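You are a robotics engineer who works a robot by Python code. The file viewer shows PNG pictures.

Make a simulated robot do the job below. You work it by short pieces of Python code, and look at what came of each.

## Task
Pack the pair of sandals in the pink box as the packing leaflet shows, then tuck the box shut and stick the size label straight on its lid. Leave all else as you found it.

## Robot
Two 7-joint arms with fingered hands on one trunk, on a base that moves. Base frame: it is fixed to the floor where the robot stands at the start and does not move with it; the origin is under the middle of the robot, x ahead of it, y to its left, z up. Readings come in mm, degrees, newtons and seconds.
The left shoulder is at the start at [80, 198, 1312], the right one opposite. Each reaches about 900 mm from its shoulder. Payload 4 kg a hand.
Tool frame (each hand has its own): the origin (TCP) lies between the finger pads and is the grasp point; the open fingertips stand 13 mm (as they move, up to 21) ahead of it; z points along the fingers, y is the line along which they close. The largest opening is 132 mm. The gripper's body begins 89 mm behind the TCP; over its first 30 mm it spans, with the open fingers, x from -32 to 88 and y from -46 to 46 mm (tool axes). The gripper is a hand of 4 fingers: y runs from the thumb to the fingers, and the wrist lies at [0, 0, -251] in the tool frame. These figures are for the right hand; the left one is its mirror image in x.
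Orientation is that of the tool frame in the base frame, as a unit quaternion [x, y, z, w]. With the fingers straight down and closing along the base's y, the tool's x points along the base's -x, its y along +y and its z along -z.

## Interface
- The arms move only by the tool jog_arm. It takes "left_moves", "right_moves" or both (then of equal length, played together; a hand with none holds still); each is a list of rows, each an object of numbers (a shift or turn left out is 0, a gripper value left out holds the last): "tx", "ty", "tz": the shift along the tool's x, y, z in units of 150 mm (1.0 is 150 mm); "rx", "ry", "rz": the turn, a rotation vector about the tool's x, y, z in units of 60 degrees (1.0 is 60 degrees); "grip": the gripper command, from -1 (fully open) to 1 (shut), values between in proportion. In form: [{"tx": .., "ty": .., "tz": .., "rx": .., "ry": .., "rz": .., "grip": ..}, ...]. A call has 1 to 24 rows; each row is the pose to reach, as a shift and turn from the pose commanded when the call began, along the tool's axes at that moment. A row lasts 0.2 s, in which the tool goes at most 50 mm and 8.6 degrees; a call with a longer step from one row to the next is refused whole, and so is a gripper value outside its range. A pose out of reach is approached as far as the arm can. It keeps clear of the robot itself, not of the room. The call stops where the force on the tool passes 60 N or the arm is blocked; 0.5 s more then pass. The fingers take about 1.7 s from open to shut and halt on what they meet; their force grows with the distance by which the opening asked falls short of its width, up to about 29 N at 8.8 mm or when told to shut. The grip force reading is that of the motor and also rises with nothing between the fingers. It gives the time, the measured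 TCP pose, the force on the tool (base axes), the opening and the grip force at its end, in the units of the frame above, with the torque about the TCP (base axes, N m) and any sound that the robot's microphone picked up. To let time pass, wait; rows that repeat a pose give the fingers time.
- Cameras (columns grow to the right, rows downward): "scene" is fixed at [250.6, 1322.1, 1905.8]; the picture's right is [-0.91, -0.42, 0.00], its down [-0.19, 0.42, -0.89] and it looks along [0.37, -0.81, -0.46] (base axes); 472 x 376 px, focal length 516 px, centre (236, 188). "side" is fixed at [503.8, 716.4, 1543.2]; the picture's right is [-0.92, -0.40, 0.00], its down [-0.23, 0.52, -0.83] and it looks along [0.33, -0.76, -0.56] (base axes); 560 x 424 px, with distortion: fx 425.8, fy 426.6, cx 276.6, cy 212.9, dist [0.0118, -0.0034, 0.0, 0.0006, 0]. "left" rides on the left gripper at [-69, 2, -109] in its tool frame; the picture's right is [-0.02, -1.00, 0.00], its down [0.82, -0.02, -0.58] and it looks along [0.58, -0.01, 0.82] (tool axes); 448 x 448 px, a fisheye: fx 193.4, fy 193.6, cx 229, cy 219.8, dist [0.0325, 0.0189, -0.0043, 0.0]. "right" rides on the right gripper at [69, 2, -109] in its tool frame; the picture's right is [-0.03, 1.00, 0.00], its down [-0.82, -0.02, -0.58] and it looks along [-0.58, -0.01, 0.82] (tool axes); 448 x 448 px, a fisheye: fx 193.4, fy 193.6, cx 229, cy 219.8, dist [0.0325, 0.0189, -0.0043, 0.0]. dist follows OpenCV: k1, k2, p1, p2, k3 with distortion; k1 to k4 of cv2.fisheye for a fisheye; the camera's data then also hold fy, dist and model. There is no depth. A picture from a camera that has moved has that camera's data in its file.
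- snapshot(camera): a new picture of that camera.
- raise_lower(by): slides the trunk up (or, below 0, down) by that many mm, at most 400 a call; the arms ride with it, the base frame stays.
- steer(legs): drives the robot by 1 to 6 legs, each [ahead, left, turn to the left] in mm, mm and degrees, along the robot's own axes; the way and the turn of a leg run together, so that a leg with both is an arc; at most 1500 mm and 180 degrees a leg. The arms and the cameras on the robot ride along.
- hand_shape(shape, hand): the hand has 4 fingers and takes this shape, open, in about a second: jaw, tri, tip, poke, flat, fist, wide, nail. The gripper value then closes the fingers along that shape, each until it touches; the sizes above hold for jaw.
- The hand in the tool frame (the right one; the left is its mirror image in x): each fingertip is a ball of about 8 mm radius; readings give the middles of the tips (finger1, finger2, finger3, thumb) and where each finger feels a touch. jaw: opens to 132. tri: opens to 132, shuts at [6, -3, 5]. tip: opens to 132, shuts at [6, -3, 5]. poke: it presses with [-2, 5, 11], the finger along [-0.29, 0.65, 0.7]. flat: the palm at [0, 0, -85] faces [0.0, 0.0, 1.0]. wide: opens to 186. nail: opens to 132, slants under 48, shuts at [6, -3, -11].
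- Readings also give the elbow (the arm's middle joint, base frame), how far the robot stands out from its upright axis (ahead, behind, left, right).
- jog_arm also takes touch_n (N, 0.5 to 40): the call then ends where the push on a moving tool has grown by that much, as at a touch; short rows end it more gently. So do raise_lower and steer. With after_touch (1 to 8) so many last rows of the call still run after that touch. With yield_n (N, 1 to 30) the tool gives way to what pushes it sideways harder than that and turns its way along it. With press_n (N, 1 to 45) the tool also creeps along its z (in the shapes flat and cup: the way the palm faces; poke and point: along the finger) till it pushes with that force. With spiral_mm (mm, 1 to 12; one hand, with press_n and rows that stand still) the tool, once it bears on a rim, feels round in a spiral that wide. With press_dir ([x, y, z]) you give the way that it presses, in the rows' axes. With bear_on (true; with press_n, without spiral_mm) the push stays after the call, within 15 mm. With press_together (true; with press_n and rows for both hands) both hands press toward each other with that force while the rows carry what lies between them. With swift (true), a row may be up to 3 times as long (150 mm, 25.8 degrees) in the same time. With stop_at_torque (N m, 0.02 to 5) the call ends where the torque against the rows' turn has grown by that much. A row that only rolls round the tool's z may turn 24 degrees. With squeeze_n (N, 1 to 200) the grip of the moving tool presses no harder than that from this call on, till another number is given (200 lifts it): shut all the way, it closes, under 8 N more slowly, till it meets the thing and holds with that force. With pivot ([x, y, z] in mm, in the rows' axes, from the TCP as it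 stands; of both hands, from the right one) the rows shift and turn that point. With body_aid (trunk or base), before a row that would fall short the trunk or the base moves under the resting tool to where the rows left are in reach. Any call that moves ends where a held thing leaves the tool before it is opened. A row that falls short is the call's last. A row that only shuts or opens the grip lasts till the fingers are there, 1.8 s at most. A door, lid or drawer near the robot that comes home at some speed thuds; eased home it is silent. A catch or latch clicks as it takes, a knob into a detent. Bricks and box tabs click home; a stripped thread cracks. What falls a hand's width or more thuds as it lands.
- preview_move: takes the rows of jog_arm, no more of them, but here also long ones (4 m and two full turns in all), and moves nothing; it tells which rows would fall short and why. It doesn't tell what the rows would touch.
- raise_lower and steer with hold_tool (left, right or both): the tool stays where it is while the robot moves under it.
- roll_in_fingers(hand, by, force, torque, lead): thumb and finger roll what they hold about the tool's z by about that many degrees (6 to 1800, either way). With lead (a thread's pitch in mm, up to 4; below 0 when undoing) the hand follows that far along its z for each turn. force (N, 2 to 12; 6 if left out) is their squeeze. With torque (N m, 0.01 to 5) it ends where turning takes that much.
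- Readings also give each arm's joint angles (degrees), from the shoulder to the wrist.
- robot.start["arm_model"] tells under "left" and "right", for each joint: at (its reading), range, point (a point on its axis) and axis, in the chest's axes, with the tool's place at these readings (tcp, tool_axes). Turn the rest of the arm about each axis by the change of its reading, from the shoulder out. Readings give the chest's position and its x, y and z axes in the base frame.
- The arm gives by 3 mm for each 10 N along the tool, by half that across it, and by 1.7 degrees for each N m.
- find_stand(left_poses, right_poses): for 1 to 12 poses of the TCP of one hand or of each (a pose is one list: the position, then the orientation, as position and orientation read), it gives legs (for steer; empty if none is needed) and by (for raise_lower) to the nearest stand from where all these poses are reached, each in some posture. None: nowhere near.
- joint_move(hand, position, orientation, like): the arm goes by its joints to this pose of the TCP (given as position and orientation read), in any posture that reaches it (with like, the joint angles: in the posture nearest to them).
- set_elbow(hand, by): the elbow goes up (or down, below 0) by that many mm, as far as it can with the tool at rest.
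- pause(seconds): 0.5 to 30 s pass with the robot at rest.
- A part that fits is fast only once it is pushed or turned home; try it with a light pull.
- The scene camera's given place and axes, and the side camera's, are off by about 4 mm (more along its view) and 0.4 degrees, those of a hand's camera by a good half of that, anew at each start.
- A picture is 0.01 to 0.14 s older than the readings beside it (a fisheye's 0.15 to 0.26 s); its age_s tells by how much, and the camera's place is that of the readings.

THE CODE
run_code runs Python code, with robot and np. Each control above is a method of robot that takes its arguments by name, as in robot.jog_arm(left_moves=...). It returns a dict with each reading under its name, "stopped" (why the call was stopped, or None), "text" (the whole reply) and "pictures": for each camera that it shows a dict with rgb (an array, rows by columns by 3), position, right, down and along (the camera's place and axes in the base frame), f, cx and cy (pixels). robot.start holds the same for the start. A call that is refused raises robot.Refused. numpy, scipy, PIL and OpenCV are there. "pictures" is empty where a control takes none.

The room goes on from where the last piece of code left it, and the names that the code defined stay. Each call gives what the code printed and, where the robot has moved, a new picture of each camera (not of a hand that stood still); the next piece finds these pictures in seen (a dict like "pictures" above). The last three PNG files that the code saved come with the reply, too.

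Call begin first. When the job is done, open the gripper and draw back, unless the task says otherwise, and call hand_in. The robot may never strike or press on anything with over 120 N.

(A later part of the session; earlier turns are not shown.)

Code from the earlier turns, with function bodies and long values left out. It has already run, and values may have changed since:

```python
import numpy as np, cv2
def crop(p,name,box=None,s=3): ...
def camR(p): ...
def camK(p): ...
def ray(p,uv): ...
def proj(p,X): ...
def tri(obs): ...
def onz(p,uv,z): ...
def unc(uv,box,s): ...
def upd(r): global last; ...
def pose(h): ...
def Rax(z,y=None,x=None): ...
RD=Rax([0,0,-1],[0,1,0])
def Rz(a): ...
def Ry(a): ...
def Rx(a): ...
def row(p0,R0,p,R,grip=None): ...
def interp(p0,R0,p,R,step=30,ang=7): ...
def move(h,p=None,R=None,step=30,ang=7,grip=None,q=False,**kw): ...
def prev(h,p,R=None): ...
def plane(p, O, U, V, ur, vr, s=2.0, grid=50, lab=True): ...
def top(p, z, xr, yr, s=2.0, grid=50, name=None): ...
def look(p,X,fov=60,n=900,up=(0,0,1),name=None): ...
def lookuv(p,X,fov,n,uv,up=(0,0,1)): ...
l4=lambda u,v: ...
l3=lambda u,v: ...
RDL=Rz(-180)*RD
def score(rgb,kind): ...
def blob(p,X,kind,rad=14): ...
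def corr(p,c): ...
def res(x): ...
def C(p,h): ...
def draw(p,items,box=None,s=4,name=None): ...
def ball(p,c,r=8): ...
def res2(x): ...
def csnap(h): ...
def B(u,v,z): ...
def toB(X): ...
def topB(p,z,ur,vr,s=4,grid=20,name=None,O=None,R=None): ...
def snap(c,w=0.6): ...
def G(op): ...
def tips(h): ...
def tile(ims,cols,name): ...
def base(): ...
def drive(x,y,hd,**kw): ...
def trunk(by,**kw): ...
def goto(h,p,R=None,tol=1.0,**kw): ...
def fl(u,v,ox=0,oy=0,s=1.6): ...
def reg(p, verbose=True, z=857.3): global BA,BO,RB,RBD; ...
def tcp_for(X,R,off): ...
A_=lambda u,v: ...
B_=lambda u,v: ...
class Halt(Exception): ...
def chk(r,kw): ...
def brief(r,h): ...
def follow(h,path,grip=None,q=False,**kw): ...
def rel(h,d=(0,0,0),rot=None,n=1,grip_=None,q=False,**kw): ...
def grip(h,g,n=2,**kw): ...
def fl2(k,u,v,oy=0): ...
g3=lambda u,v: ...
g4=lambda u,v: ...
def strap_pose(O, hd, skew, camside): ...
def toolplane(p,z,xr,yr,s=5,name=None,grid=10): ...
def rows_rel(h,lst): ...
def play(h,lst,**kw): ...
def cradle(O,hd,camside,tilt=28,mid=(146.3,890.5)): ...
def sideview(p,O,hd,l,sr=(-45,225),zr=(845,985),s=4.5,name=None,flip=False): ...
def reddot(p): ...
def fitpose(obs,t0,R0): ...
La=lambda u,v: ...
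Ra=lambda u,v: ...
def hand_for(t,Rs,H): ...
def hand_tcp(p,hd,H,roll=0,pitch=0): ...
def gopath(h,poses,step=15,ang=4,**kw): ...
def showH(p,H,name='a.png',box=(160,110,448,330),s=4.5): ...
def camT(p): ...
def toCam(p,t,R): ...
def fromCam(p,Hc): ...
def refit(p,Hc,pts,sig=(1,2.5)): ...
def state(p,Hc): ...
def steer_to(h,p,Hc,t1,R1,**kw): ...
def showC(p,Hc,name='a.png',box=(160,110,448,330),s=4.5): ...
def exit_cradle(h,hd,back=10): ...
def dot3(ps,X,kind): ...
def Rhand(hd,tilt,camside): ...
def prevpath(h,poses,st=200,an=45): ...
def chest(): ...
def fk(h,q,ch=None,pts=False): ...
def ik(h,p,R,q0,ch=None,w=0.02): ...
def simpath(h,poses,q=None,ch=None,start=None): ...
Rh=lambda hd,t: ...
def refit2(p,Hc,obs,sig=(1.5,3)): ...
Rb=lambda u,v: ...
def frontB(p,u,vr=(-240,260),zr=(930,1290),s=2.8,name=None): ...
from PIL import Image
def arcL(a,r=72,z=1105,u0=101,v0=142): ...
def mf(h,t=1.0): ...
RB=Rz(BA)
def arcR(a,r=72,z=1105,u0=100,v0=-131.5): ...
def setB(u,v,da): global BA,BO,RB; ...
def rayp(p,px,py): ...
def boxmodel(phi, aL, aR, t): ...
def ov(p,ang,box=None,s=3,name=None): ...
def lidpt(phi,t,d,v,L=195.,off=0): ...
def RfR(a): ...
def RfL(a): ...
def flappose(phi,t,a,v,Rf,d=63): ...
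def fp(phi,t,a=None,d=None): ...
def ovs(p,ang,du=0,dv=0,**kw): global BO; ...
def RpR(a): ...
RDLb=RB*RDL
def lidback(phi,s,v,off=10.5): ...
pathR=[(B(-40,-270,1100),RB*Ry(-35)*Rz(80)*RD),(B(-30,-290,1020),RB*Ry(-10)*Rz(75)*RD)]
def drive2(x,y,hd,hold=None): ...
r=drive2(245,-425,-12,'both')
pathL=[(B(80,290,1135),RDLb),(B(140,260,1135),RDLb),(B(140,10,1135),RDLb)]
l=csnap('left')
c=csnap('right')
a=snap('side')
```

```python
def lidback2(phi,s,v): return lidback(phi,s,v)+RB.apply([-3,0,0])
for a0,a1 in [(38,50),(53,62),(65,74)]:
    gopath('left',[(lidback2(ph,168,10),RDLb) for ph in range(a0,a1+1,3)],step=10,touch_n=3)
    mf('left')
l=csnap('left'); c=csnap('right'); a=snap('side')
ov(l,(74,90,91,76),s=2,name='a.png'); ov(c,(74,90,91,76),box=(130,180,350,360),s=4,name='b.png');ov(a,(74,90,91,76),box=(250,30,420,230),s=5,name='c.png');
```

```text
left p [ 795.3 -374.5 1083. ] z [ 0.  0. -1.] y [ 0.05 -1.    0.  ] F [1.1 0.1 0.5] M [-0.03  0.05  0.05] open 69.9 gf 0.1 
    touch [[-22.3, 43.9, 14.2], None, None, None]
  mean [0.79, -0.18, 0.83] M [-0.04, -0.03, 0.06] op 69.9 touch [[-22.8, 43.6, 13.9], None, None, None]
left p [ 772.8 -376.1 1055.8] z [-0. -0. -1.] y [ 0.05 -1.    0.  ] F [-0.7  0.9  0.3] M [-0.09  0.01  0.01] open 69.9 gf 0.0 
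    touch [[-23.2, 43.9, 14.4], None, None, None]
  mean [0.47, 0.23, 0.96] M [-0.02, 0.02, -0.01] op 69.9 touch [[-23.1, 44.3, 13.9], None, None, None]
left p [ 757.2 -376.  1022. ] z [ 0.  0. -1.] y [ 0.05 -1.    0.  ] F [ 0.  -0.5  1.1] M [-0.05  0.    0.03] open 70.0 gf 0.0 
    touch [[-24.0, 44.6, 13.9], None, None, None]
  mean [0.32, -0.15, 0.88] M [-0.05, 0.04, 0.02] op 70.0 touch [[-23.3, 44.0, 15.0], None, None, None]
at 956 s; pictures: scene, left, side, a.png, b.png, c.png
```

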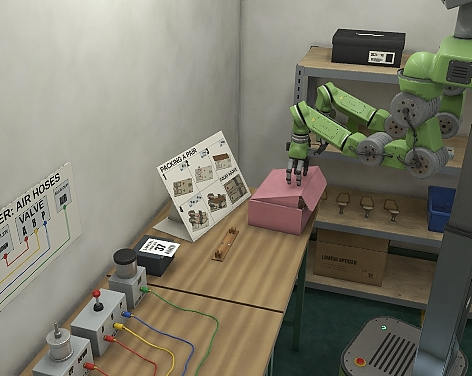

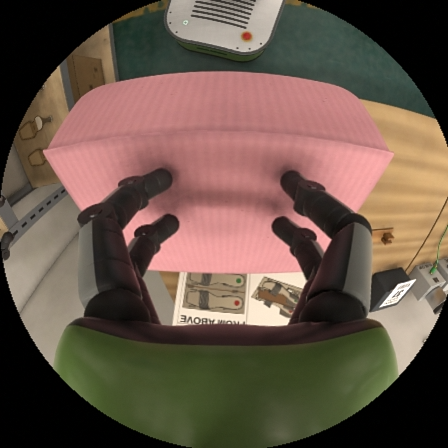

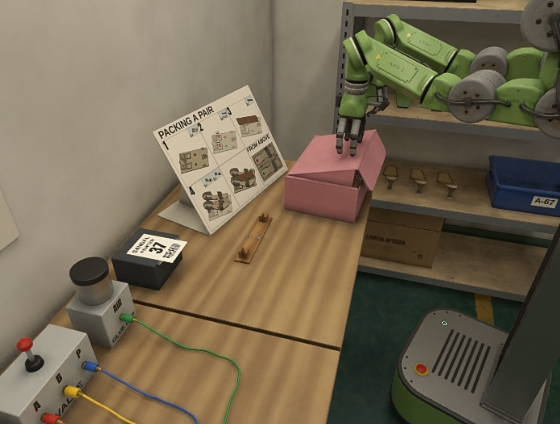

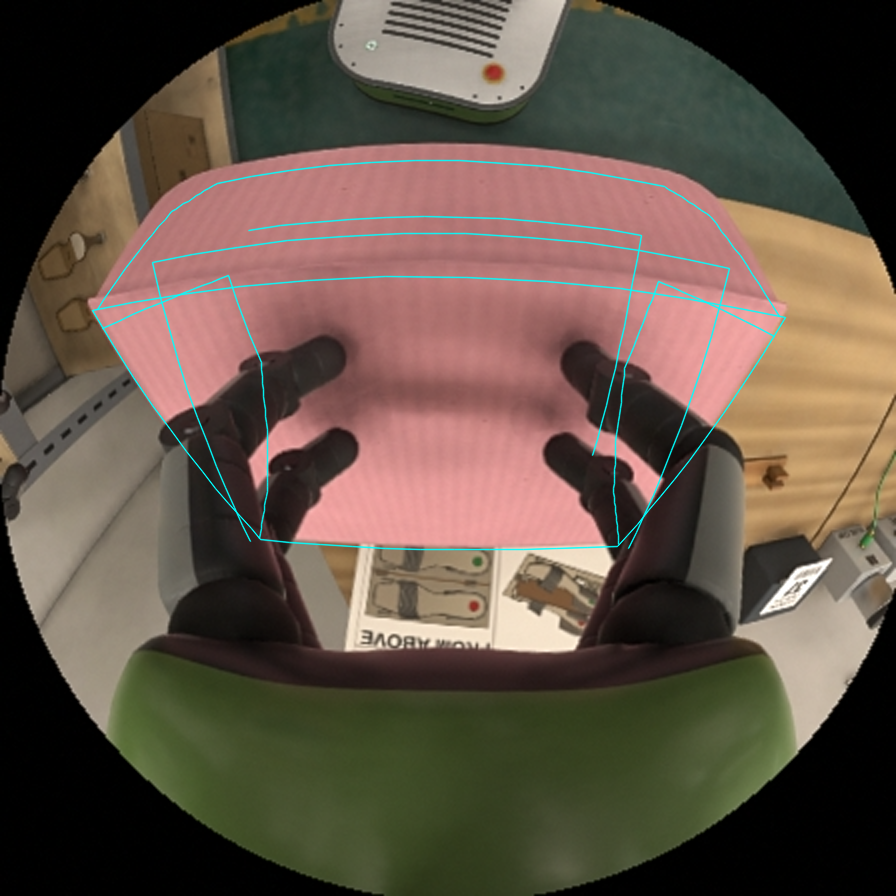

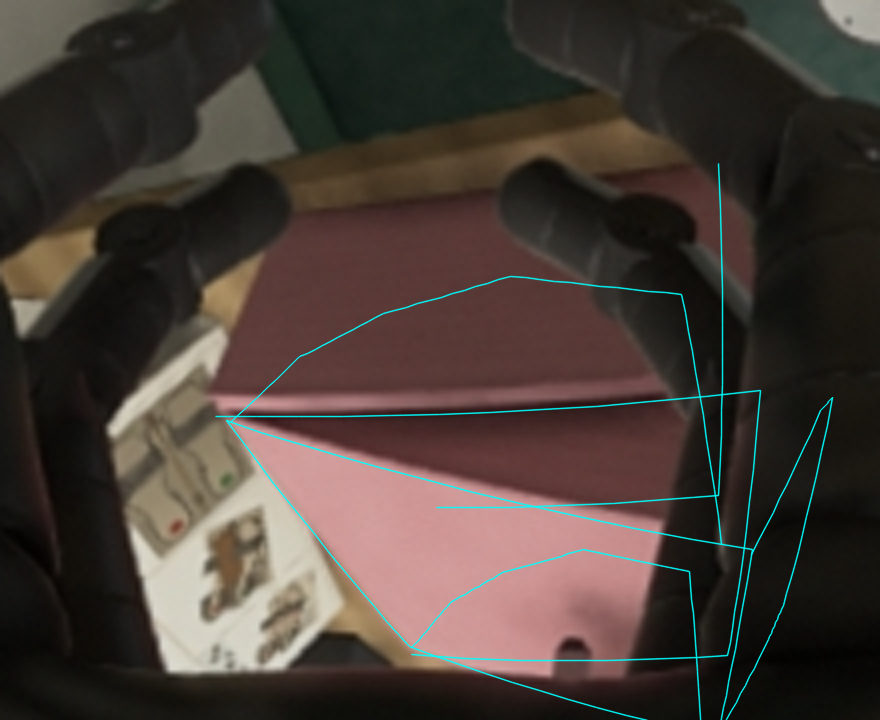

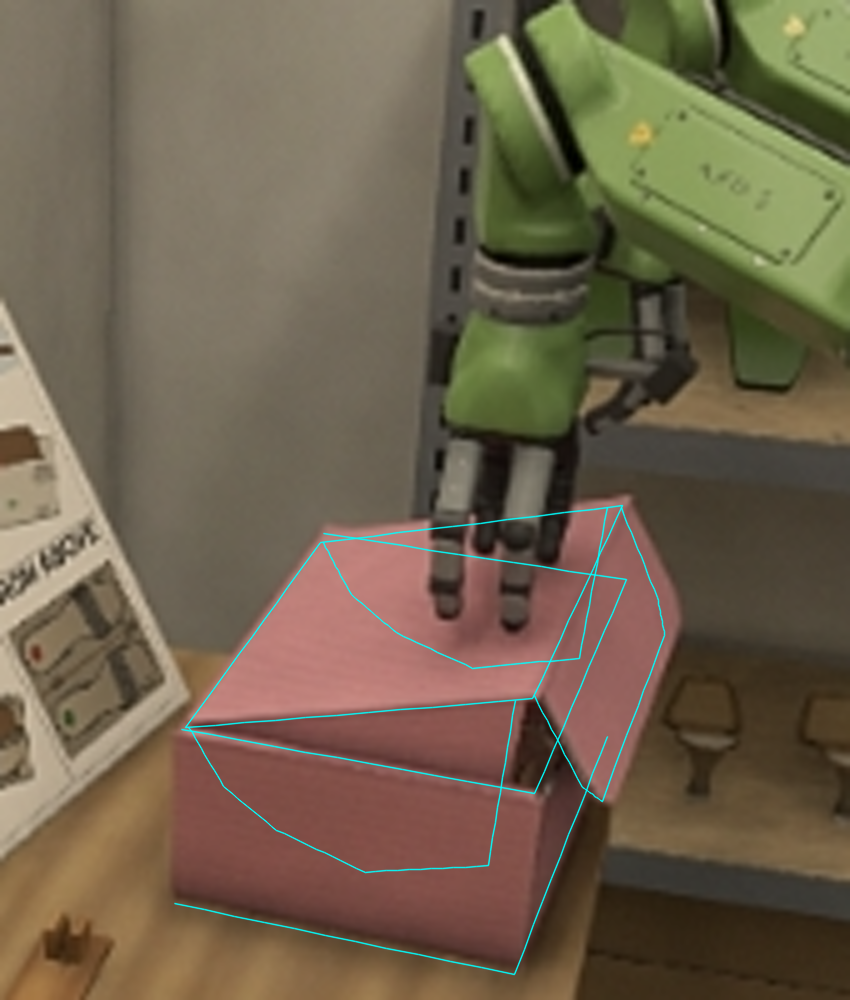

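```python
gopath('left',[(lidback2(ph,168,10),RDLb) for ph in range(71,36,-3)],step=10)
mf('left')
gopath('left',[(B(90,10,1100),RDLb),(B(150,5,1040),RDLb)],step=20,grip=G(110))
l=csnap('left'); c=csnap('right'); a=snap('side')
ov(l,(50,90,91,76),s=2,name='a.png'); ov(c,(50,90,91,76),box=(130,180,350,360),s=4,name='b.png');ov(a,(50,90,91,76),box=(250,30,420,230),s=5,name='c.png');
```

```text
left p [ 823.2 -373.6 1106.1] z [ 0.  0. -1.] y [ 0.05 -1.    0.  ] F [ 0.4  0.4 -0.6] M [0.02 0.03 0.  ] open 70.1 gf 0.0 
  mean [0.01, 0.02, -0.09] M [0.0, 0.0, 0.0] op 70.1 touch None
left p [ 950.2 -371.4 1039.4] z [-0.  0. -1.] y [ 0.05 -1.   -0.  ] F [0.1 0.  1.2] M [-0.01 -0.02 -0.02] open 110.0 gf 0.0
at 964 s; pictures: scene, left, side, a.png, b.png, c.png
```

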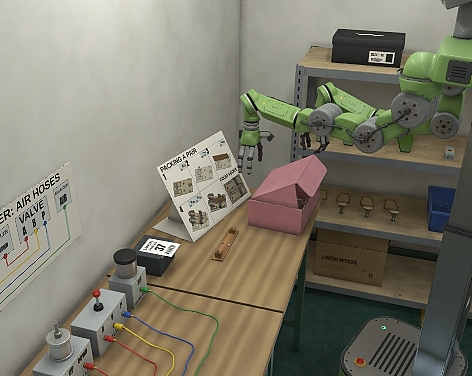

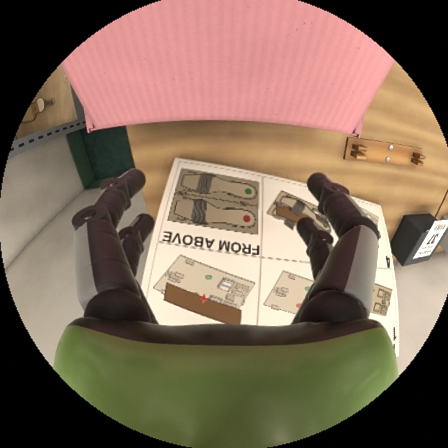

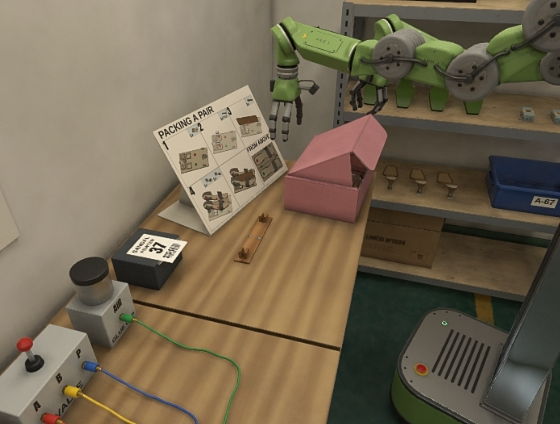

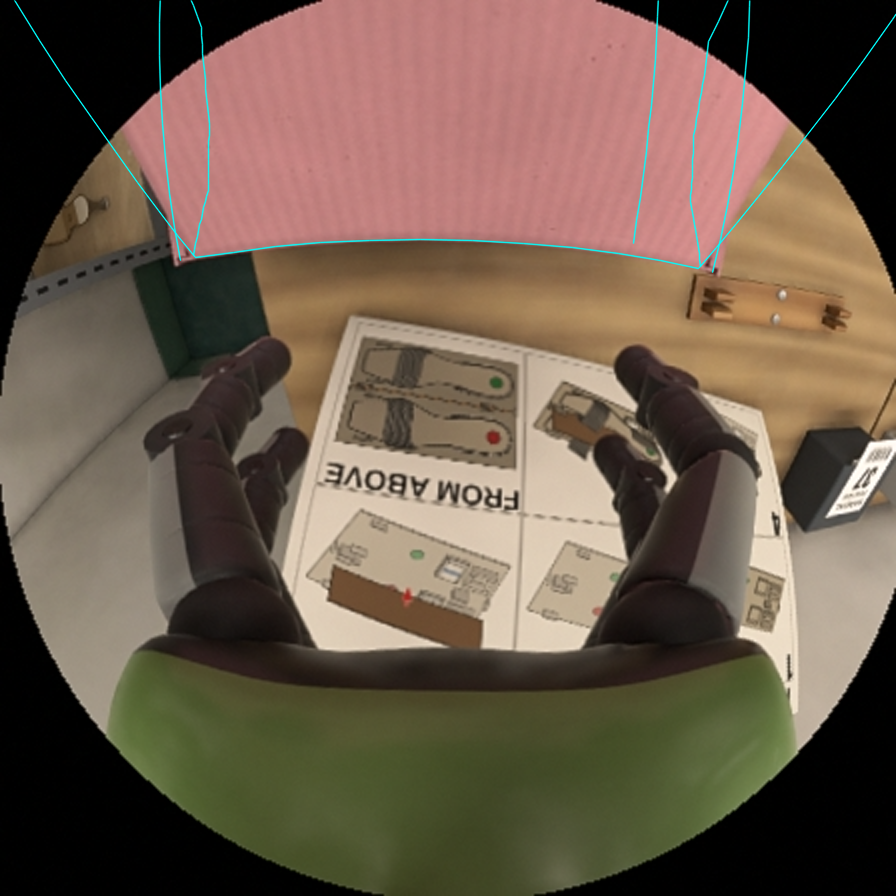

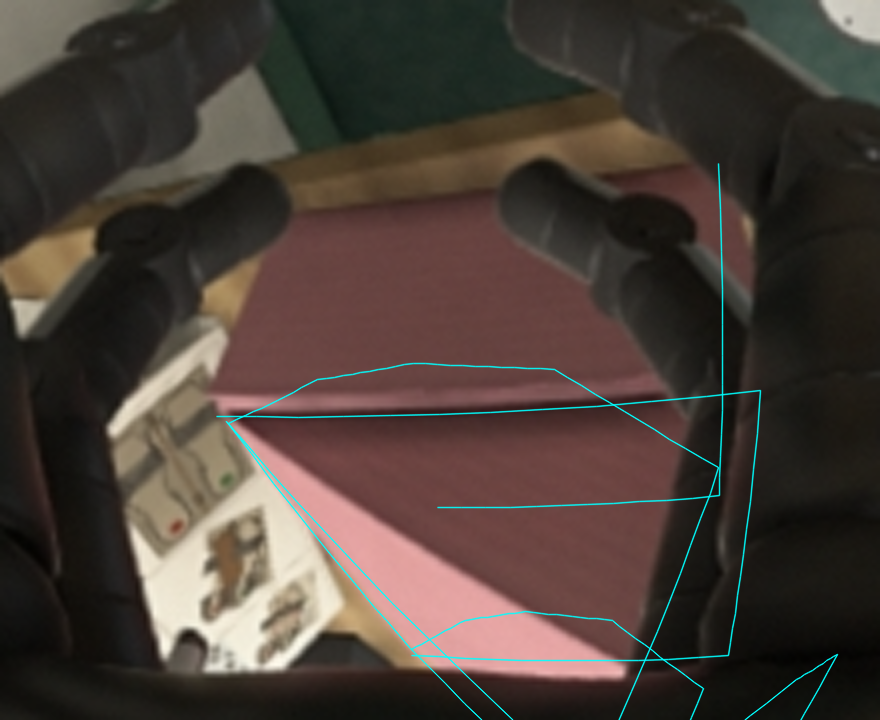

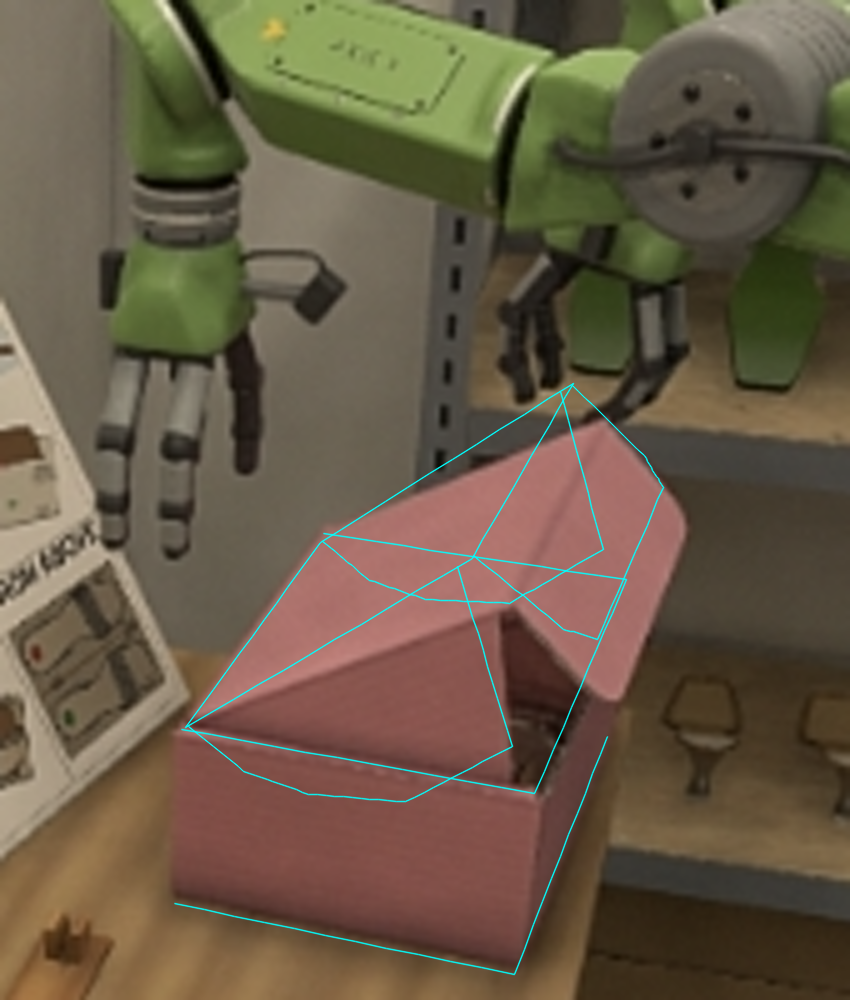

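```python
topB(l,964,(60,130),(-170,170),s=3.3,grid=10,name='a.png')
prevpath('left',[(B(145,5,938),RDLb),(B(130,5,938),RDLb)])
gopath('left',[(B(142,5,938),RDLb)],step=15,touch_n=3)
l=csnap('left'); Image.fromarray(l['rgb']).resize((896,896)).save('b.png')
topB(l,964,(60,130),(-170,170),s=3.3,grid=10,name='c.png')
```

```text
[1, 2] every row is in reach
left p [ 943.6 -370.9  938.4] z [-0.  0. -1.] y [ 0.05 -1.   -0.  ] F [ 0.4 -0.5 -0.3] M [-0.05  0.02 -0.02] open 110.0 gf 0.0
at 970 s; pictures: scene, left, side, a.png, b.png, c.png
```

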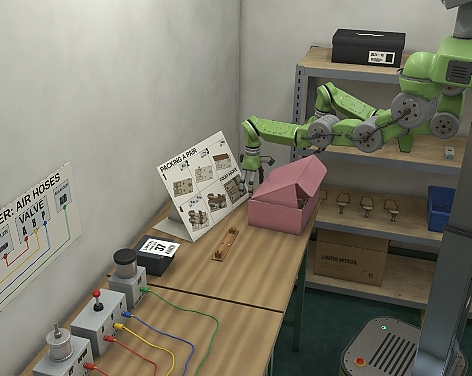

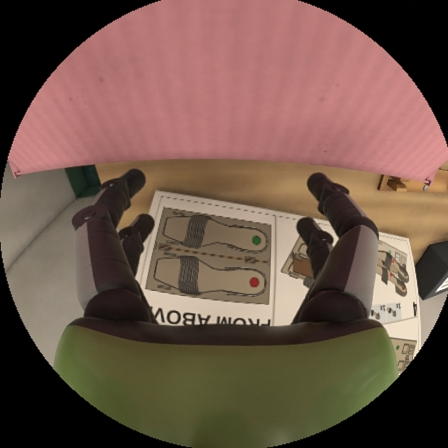

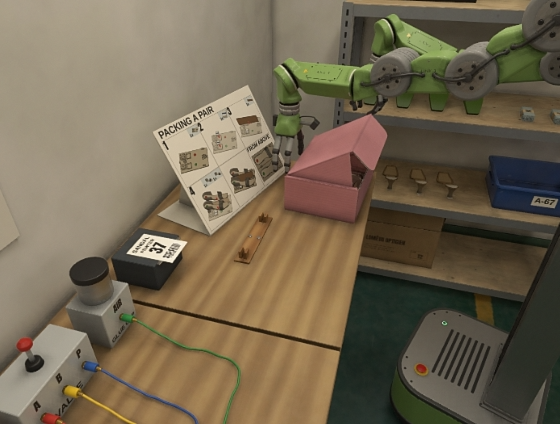

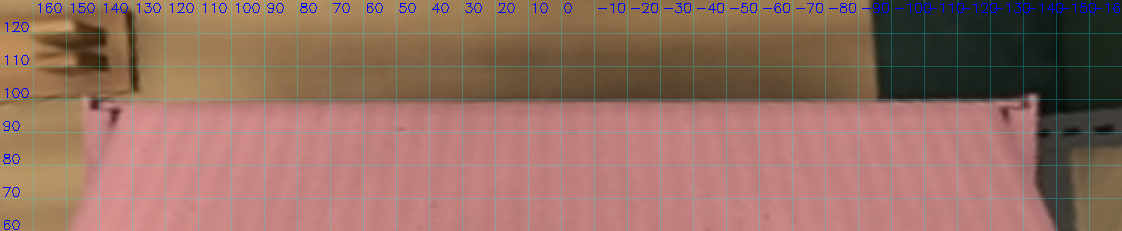

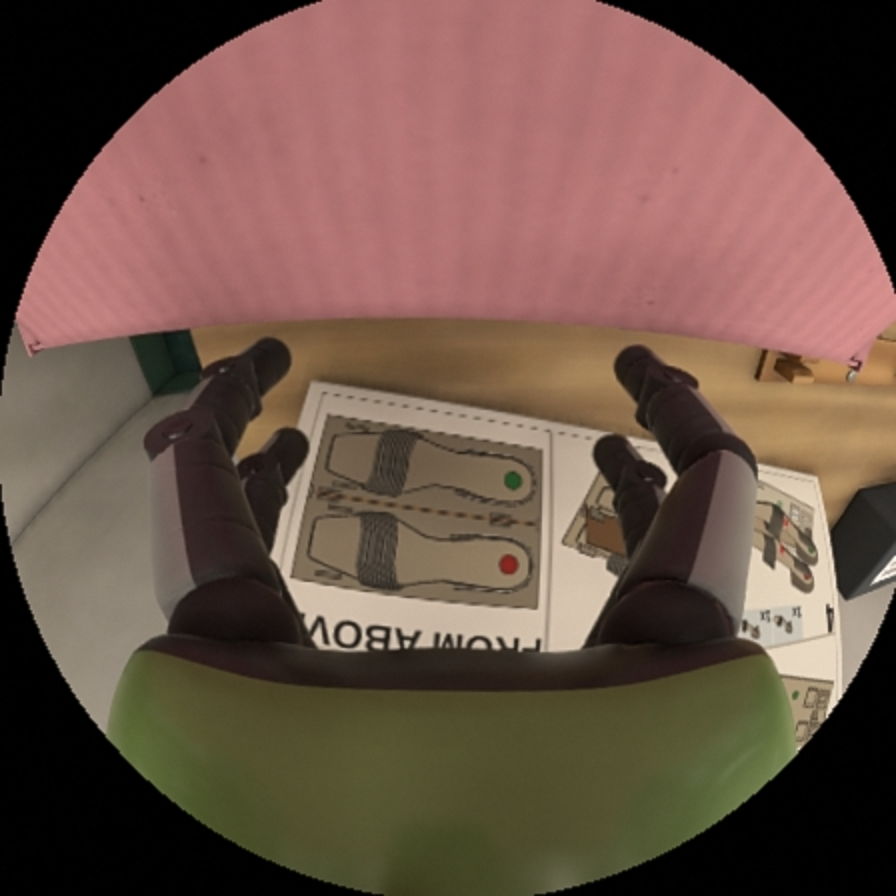

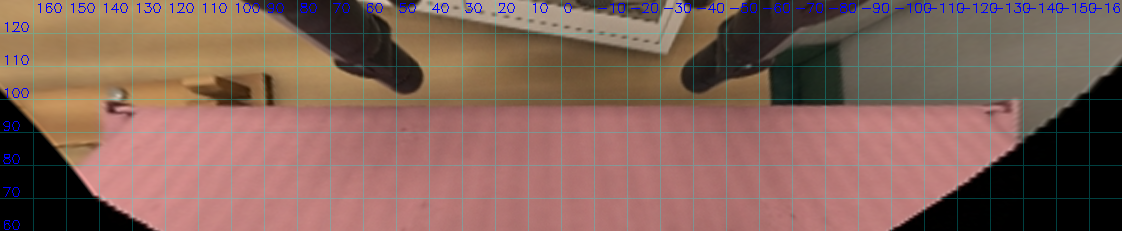

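```python
for u in [135,132,130.5,129,127.5,126,124.5]:
    r=gopath('left',[(B(u,5,938),RDLb)],step=4)
    r=robot.pause(seconds=0.5)
    if r.get('left_touch') and any(t is not None for t in r['left_touch']): print('touch',u,r['left_touch']); break
print(toB(pose('left')[0]))
pathR=[(B(-60,-290,1050),RB*Ry(-15)*Rz(60)*RD),(B(-170,-230,1060),RB*Ry(-25)*Rz(30)*RD),(B(-195,-120,1050),RpR(25)),(B(-190,-20,1030),RpR(25))]
prevpath('right',pathR+[(B(-150,-20,1010),RpR(25)),(B(-115,-20,985),RpR(25)),(B(-115,-20,965),RpR(25))])
```

```text
left p [ 935.5 -375.2  938.1] z [ 0. -0. -1.] y [ 0.05 -1.    0.  ] F [0.  0.3 0.1] M [0.   0.02 0.01] open 110.0 gf 0.1 
left p [ 934.2 -371.3  937.8] z [-0.  0. -1.] y [ 0.06 -1.   -0.  ] F [-0.1  0.5 -0.1] M [-0.02  0.   -0.03] open 110.0 gf 0.0 
left p [ 930.8 -373.3  939.3] z [ 0.01  0.   -1.  ] y [ 0.04 -1.    0.  ] F [ 0.7  1.2 -0.4] M [-0.01  0.02  0.  ] open 110.0 gf 0.0 
    touch [[-27.0, 66.6, -18.4], None, None, None]
left p [ 930.  -374.3  937.4] z [-0. -0. -1.] y [ 0.06 -1.    0.  ] F [-0.8 -0.1  1.2] M [-0.01  0.   -0.02] open 110.0 gf 0.1 
left p [ 928.2 -371.3  939.5] z [-0.    0.01 -1.  ] y [ 0.05 -1.   -0.01] F [ 2.7 -0.6  0. ] M [-0.04  0.04  0.07] open 110.0 gf 0.0 
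    touch [[-26.2, 66.2, -19.3], None, None, [-27.4, -62.8, -17.9]]
touch 127.5 [[-25.9, 66.4, -18.4], None, None, [-26.6, -63.2, -17.8]]
[126.96   6.64 939.5 ]
[1, 2, 3, 4, 5, 6, 7] every row is in reach
at 975 s; pictures: scene, left, side
```

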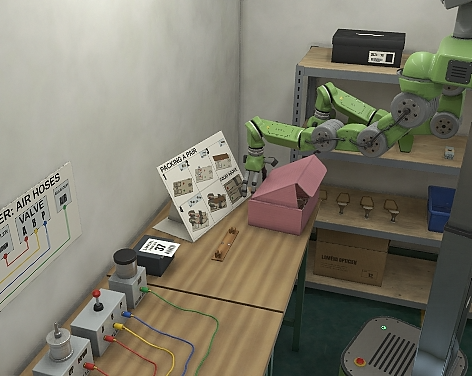

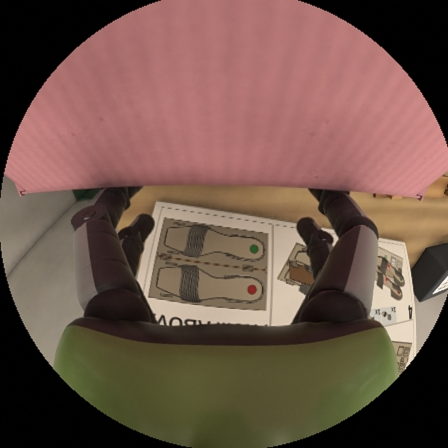

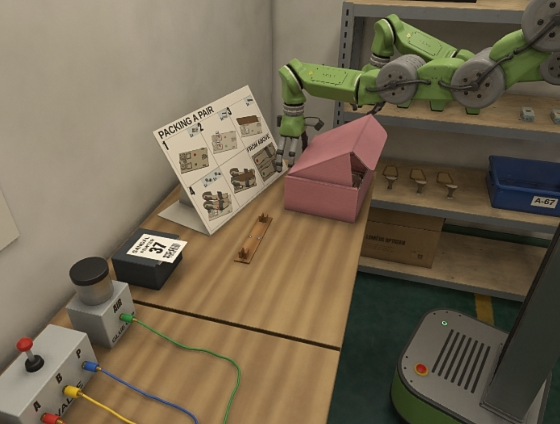

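```python
gopath('right',pathR,step=20,ang=6)
grip('right',G(4),n=3,squeeze_n=25)
print(toB(pose('left')[0]),toB(pose('right')[0]))
c=csnap('right'); a=snap('side')
ov(c,(60,90,91,76),s=2,name='b.png');ov(a,(60,90,91,76),box=(270,60,440,240),s=5,name='c.png');
```

```text
right p [ 611.2 -413.4 1032.5] z [ 0.42  0.02 -0.91] y [-0.05  1.   -0.  ] F [0.4 0.1 0.1] M [-0.01  0.02  0.04] open 36.7 gf 0.0 
right p [ 611.7 -413.6 1032.9] z [ 0.42  0.02 -0.91] y [-0.05  1.   -0.  ] F [-0.3  0.   0. ] M [-0.02  0.04 -0.03] open 3.8 gf 0.1 
[128.1    7.38 937.9 ] [-191.29  -19.31 1032.9 ]
at 984 s; pictures: scene, right, side, b.png, c.png
```

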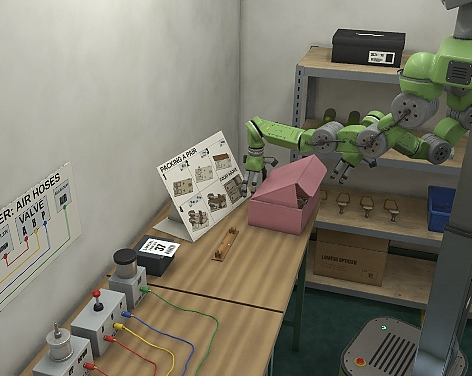

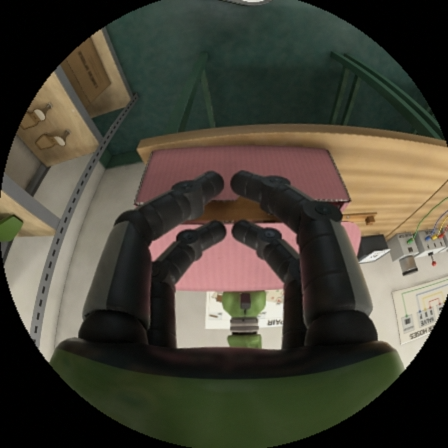

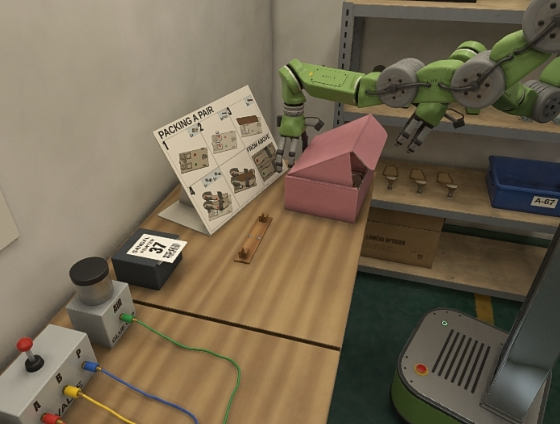

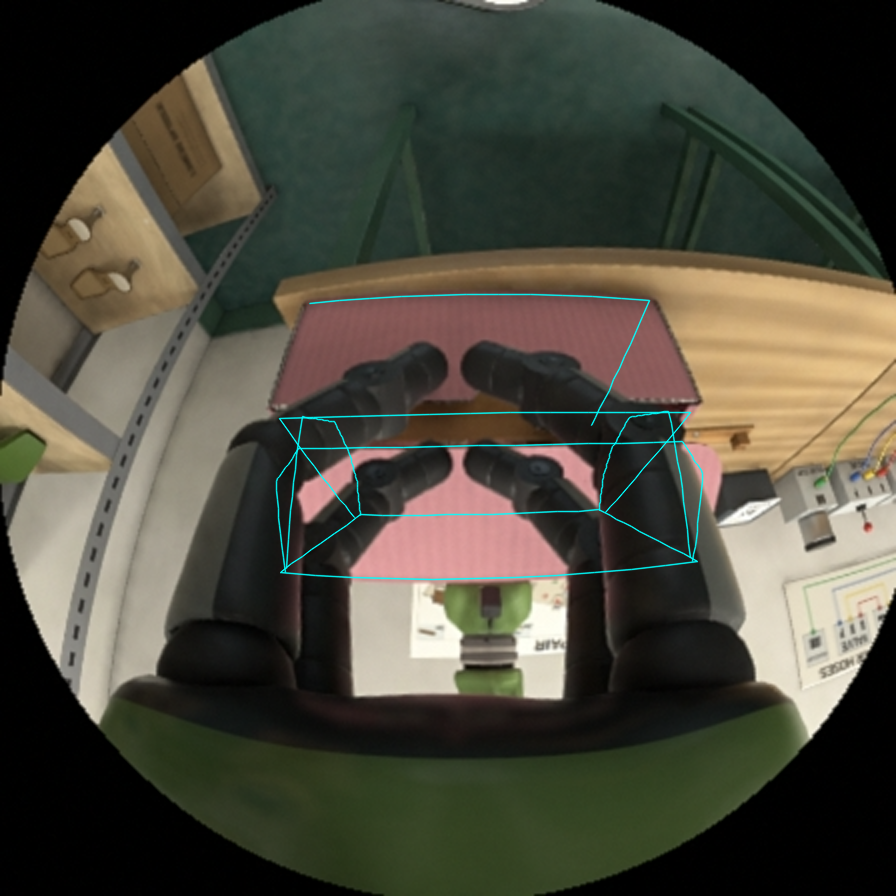

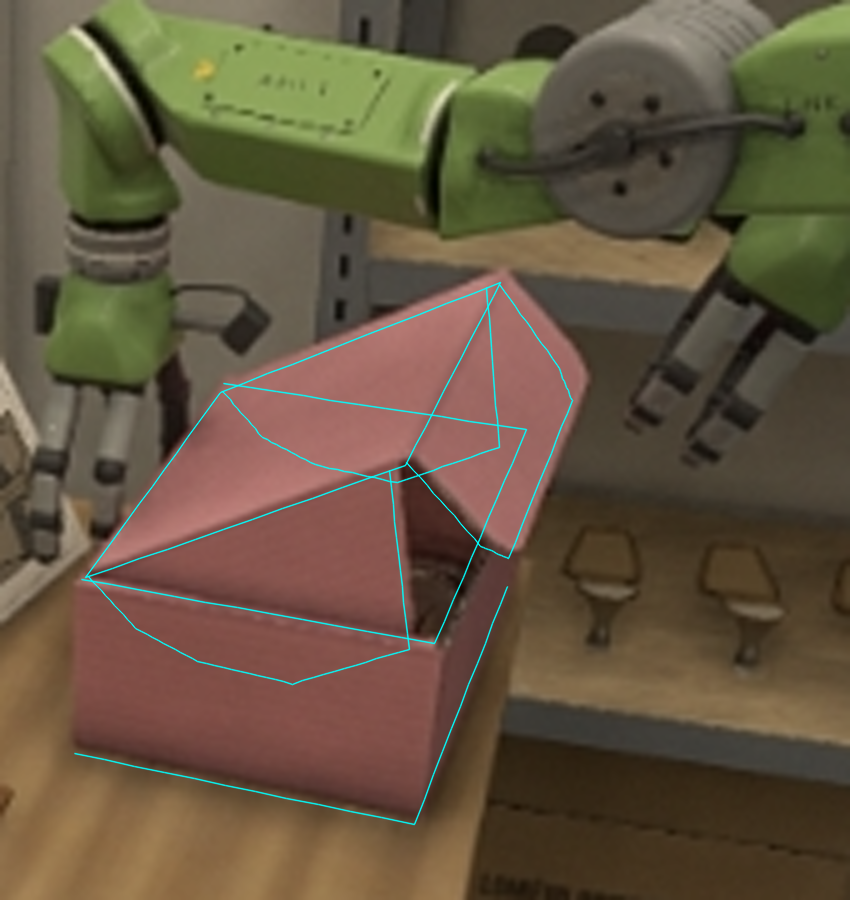

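```python
grip('right',G(56),n=3)
def ballpt(phi,t,d,v=0,off=10.2):
    ph=np.radians(phi); ps=np.radians(phi+t)
    return B(99.5-196*np.sin(ph)-d*np.sin(ps)+off*np.cos(ps),v,961+196*np.cos(ph)+d*np.cos(ps)+off*np.sin(ps))
RP=RpR(25)
def pp(phi,t,d,off=10.2): return (ballpt(phi,t,d,0,off)-RP.apply([-18,0,5]),RP)
print(toB(pp(60,76,55)[0]))
gopath('right',[pp(60,76,55,30)],step=15)
gopath('right',[pp(60,76,55,12),pp(60.3,80,55),pp(60.7,85,54)],step=4,touch_n=5); mf('right')
gopath('right',[pp(61,90,53.5),pp(61.5,95,53)],step=4,touch_n=5); mf('right')
gopath('right',[pp(62,100,52),pp(62.5,103,51.5)],step=4,touch_n=5); r=mf('right'); print(r['left_mean force'],r.get('left_touch'))
c=csnap('right'); a=snap('side')
ov(c,(62.5,90,91,103),s=2,name='b.png');ov(a,(62.5,90,91,103),box=(270,90,420,230),s=6,name='c.png');
```

```text
right p [ 611.6 -413.5 1032.9] z [ 0.42  0.02 -0.91] y [-0.05  1.   -0.  ] F [-0.1  0.5 -0.6] M [-0.01  0.04 -0.01] open 55.5 gf 0.0 
[-134.21    0.   1023.45]
right p [ 654.8 -392.5 1037.8] z [ 0.42  0.02 -0.91] y [-0.05  1.    0.  ] F [1.6 0.9 0.3] M [0.   0.02 0.02] open 55.5 gf 0.1 
right p [ 671.7 -391.4 1014. ] z [ 0.42  0.02 -0.91] y [-0.05  1.   -0.  ] F [-2.6 -0.3  0.2] M [ 0.03 -0.02  0.05] open 55.2 gf 0.1 
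    touch [None, [-23.2, 36.0, 14.1], None, None]
  mean [-1.59, -0.97, 0.76] M [0.03, 0.01, 0.05] op 56.2 touch [None, [-23.6, 37.1, 14.4], None, None]
right p [ 680.4 -390.5 1008.5] z [ 0.42  0.02 -0.91] y [-0.05  1.    0.  ] F [-3.3 -1.5  1.7] M [0.02 0.01 0.03] open 55.6 gf 0.0 
    touch [None, [-23.0, 36.3, 14.2], [-23.8, -35.7, 13.9], None]
  mean [-2.96, -0.12, 0.8] M [-0.05, -0.04, -0.05] op 55.6 touch [None, [-22.8, 37.9, 15.0], [-23.7, -36.1, 15.6], None]
right p [ 687.6 -390.1 1000.8] z [ 0.42  0.02 -0.91] y [-0.05  1.    0.  ] F [-4.1  0.3  2. ] M [-0.05 -0.02  0.  ] open 55.5 gf 0.2 
    touch [None, [-22.9, 36.7, 15.5], [-23.2, -36.2, 14.9], None]
  mean [-3.49, 0.06, 1.23] M [-0.03, -0.04, 0.01] op 55.6 touch [None, [-23.2, 36.7, 14.4], [-23.0, -36.3, 15.3], None]
[1.86, -0.14, -0.03] [[-26.2, 65.6, -19.4], None, None, [-27.7, -63.0, -17.7]]
at 996 s; pictures: scene, right, side, b.png, c.png
```

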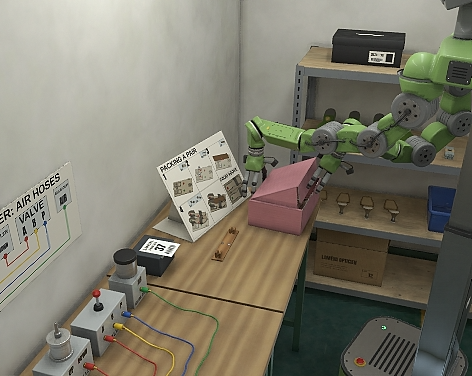

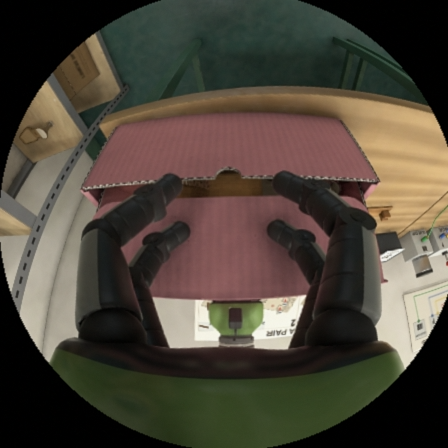

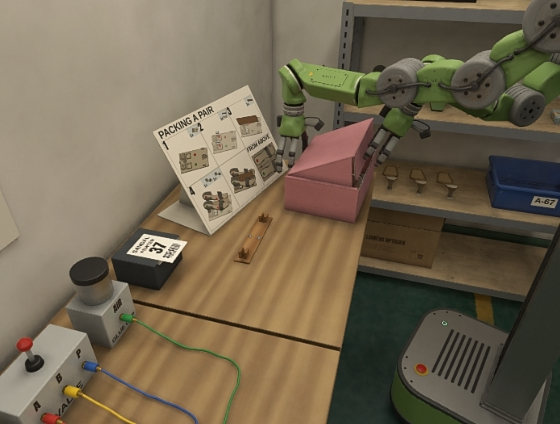

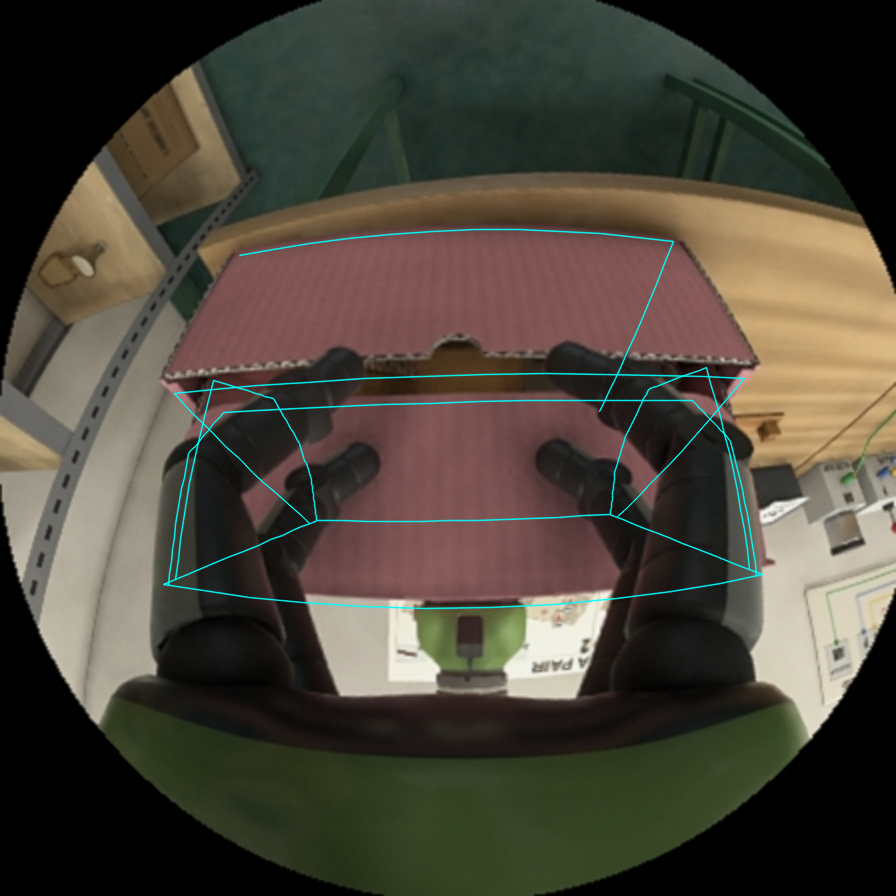

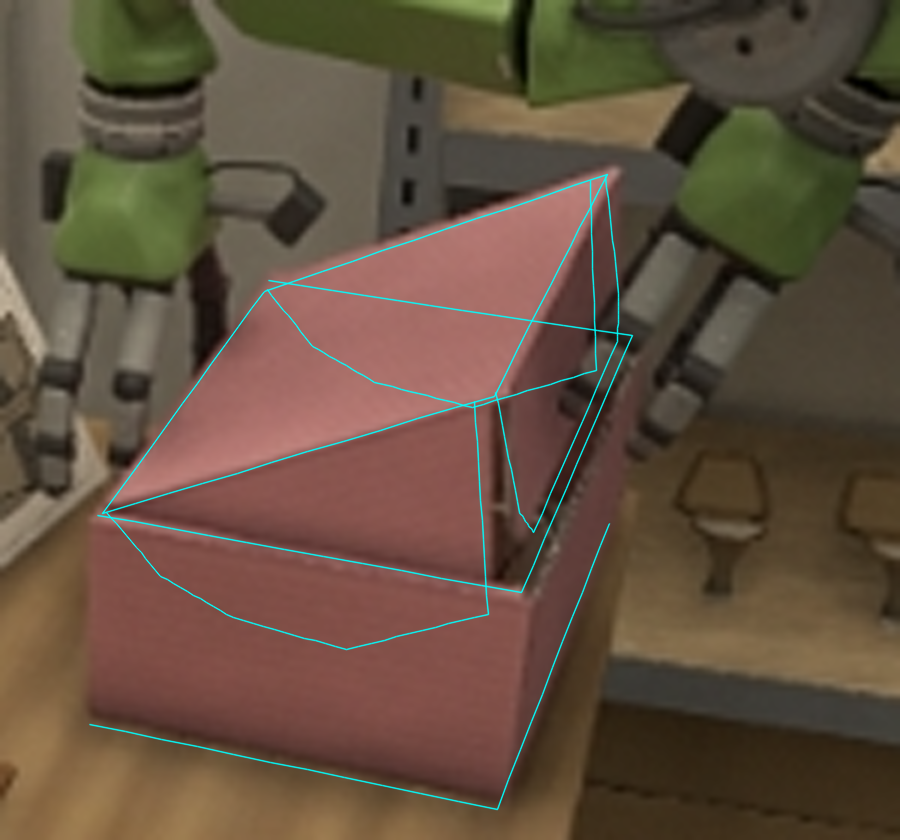

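```python
def rayB(p,px,py):
    o=np.array(p['position']); d=np.array(ray(p,(px,py))).ravel()[-3:]
    return toB(o), RB.inv().apply(d)
for nm,px in [('rim',(200,178.5)),('rim',(255,177.5)),('tip',(228,196.5)),('crease',(228,299.5))]:
    o,d=rayB(c,*px); print(nm,o.round(0),[(u,round(o[2]+d[2]*(u-o[0])/d[0],1)) for u in ([-103,-101,-99] if nm=='rim' else [-95,-90,-85,-75])])
gopath('right',[pp(64,103,51.5),pp(66,103,51.5)],step=3,touch_n=2.5); r=mf('right')
c=csnap('right'); a=snap('side')
crop(c,'b.png',(60,130,400,260),3);ov(a,(66.5,90,91,103),box=(330,130,400,230),s=10,name='c.png');
```

```text
rim [-221.    4. 1066.] [(-103, np.float64(958.4)), (-101, np.float64(956.6)), (-99, np.float64(954.8))]
rim [-221.    4. 1066.] [(-103, np.float64(959.0)), (-101, np.float64(957.2)), (-99, np.float64(955.4))]
tip [-221.    4. 1066.] [(-95, np.float64(972.0)), (-90, np.float64(968.2)), (-85, np.float64(964.5)), (-75, np.float64(957.0))]
crease [-221.    4. 1066.] [(-95, np.float64(1052.0)), (-90, np.float64(1051.4)), (-85, np.float64(1050.9)), (-75, np.float64(1049.7))]
right p [ 682.  -391.2  988.3] z [ 0.42  0.02 -0.91] y [-0.05  1.    0.  ] F [-3.3  0.   1.6] M [0.04 0.02 0.01] open 55.8 gf 0.1 
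    touch [None, [-23.4, 37.6, 15.1], [-23.0, -36.6, 15.1], None]
  mean [-2.99, -0.4, 1.07] M [-0.01, 0.02, -0.09] op 55.8 touch [None, None, [-23.6, -37.3, 14.6], None]
at 1000 s; pictures: scene, right, side, b.png, c.png
```

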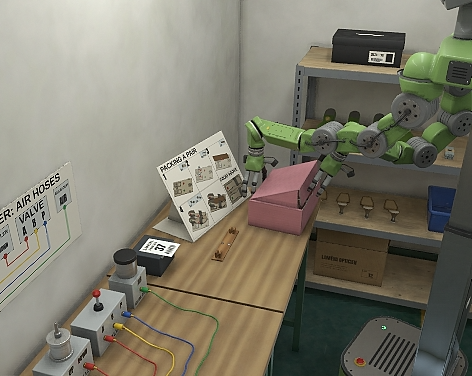

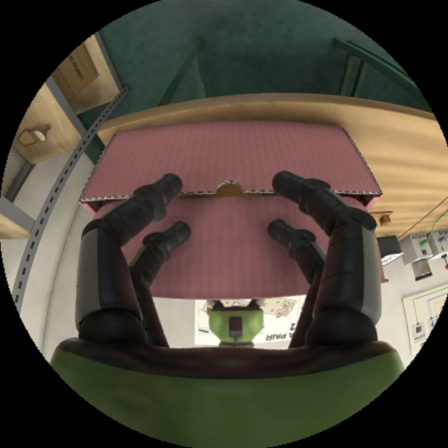

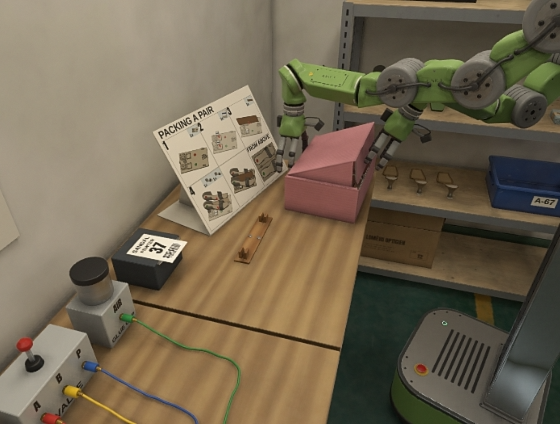

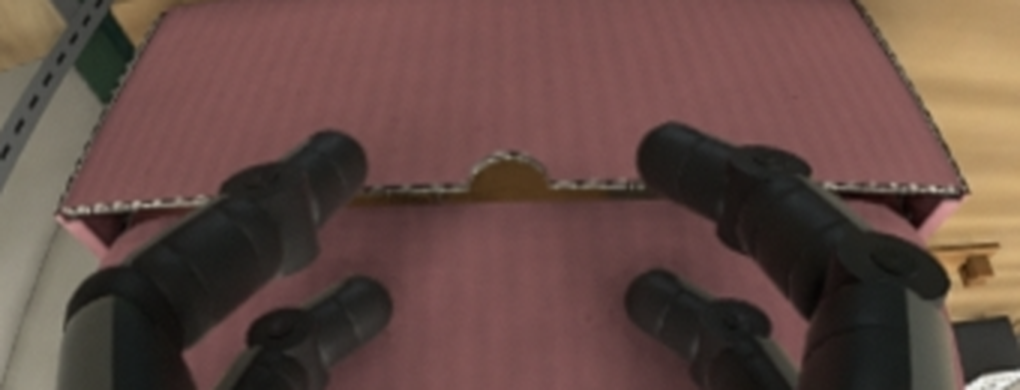

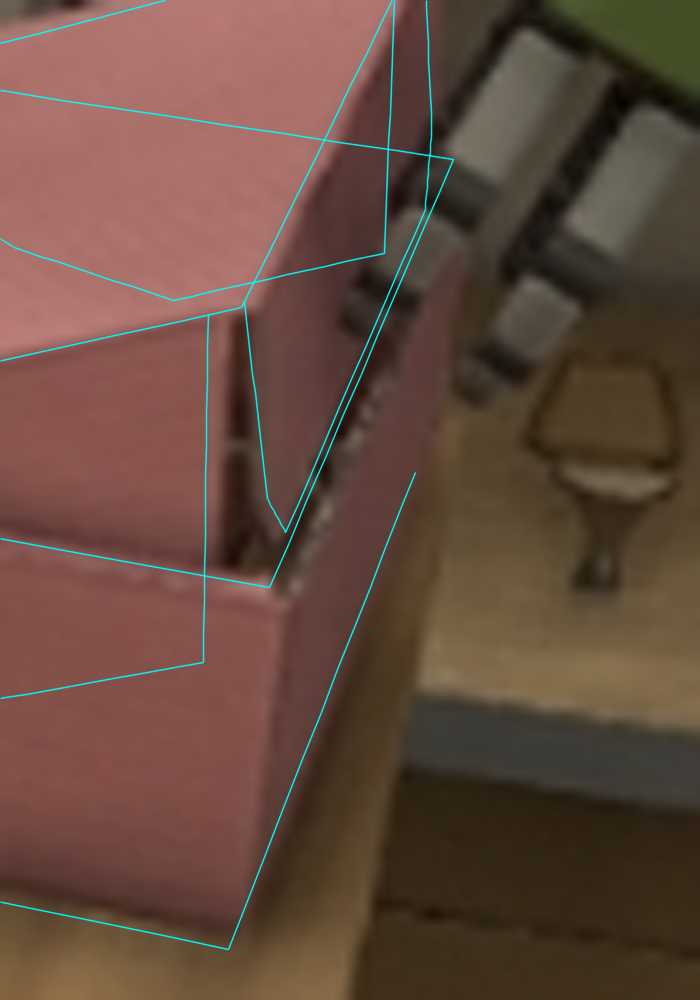

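```python
gopath('right',[pp(68,103,51.5),pp(70.5,102.5,51.5)],step=2.5,touch_n=2.5); r=mf('right'); print(toB(pose('right')[0]))
c=csnap('right'); a=snap('side')
crop(c,'b.png',(60,130,400,300),3);ov(a,(71,90,91,103),box=(330,130,400,230),s=10,name='c.png');
```

```text
right p [ 682.2 -391.   973.6] z [ 0.42  0.02 -0.91] y [-0.05  1.   -0.  ] F [-1.9 -0.1  0.1] M [ 0.02 -0.04 -0.07] open 55.7 gf 0.0 
    touch [None, [-23.2, 36.9, 13.7], [-23.4, -36.5, 15.2], None]
  mean [-2.56, 0.37, 0.49] M [0.02, 0.0, -0.01] op 55.6 touch [None, [-22.8, 36.9, 15.0], [-23.2, -37.6, 15.1], None]
[-119.72   -0.37  973.6 ]
at 1004 s; pictures: scene, right, side, b.png, c.png
```

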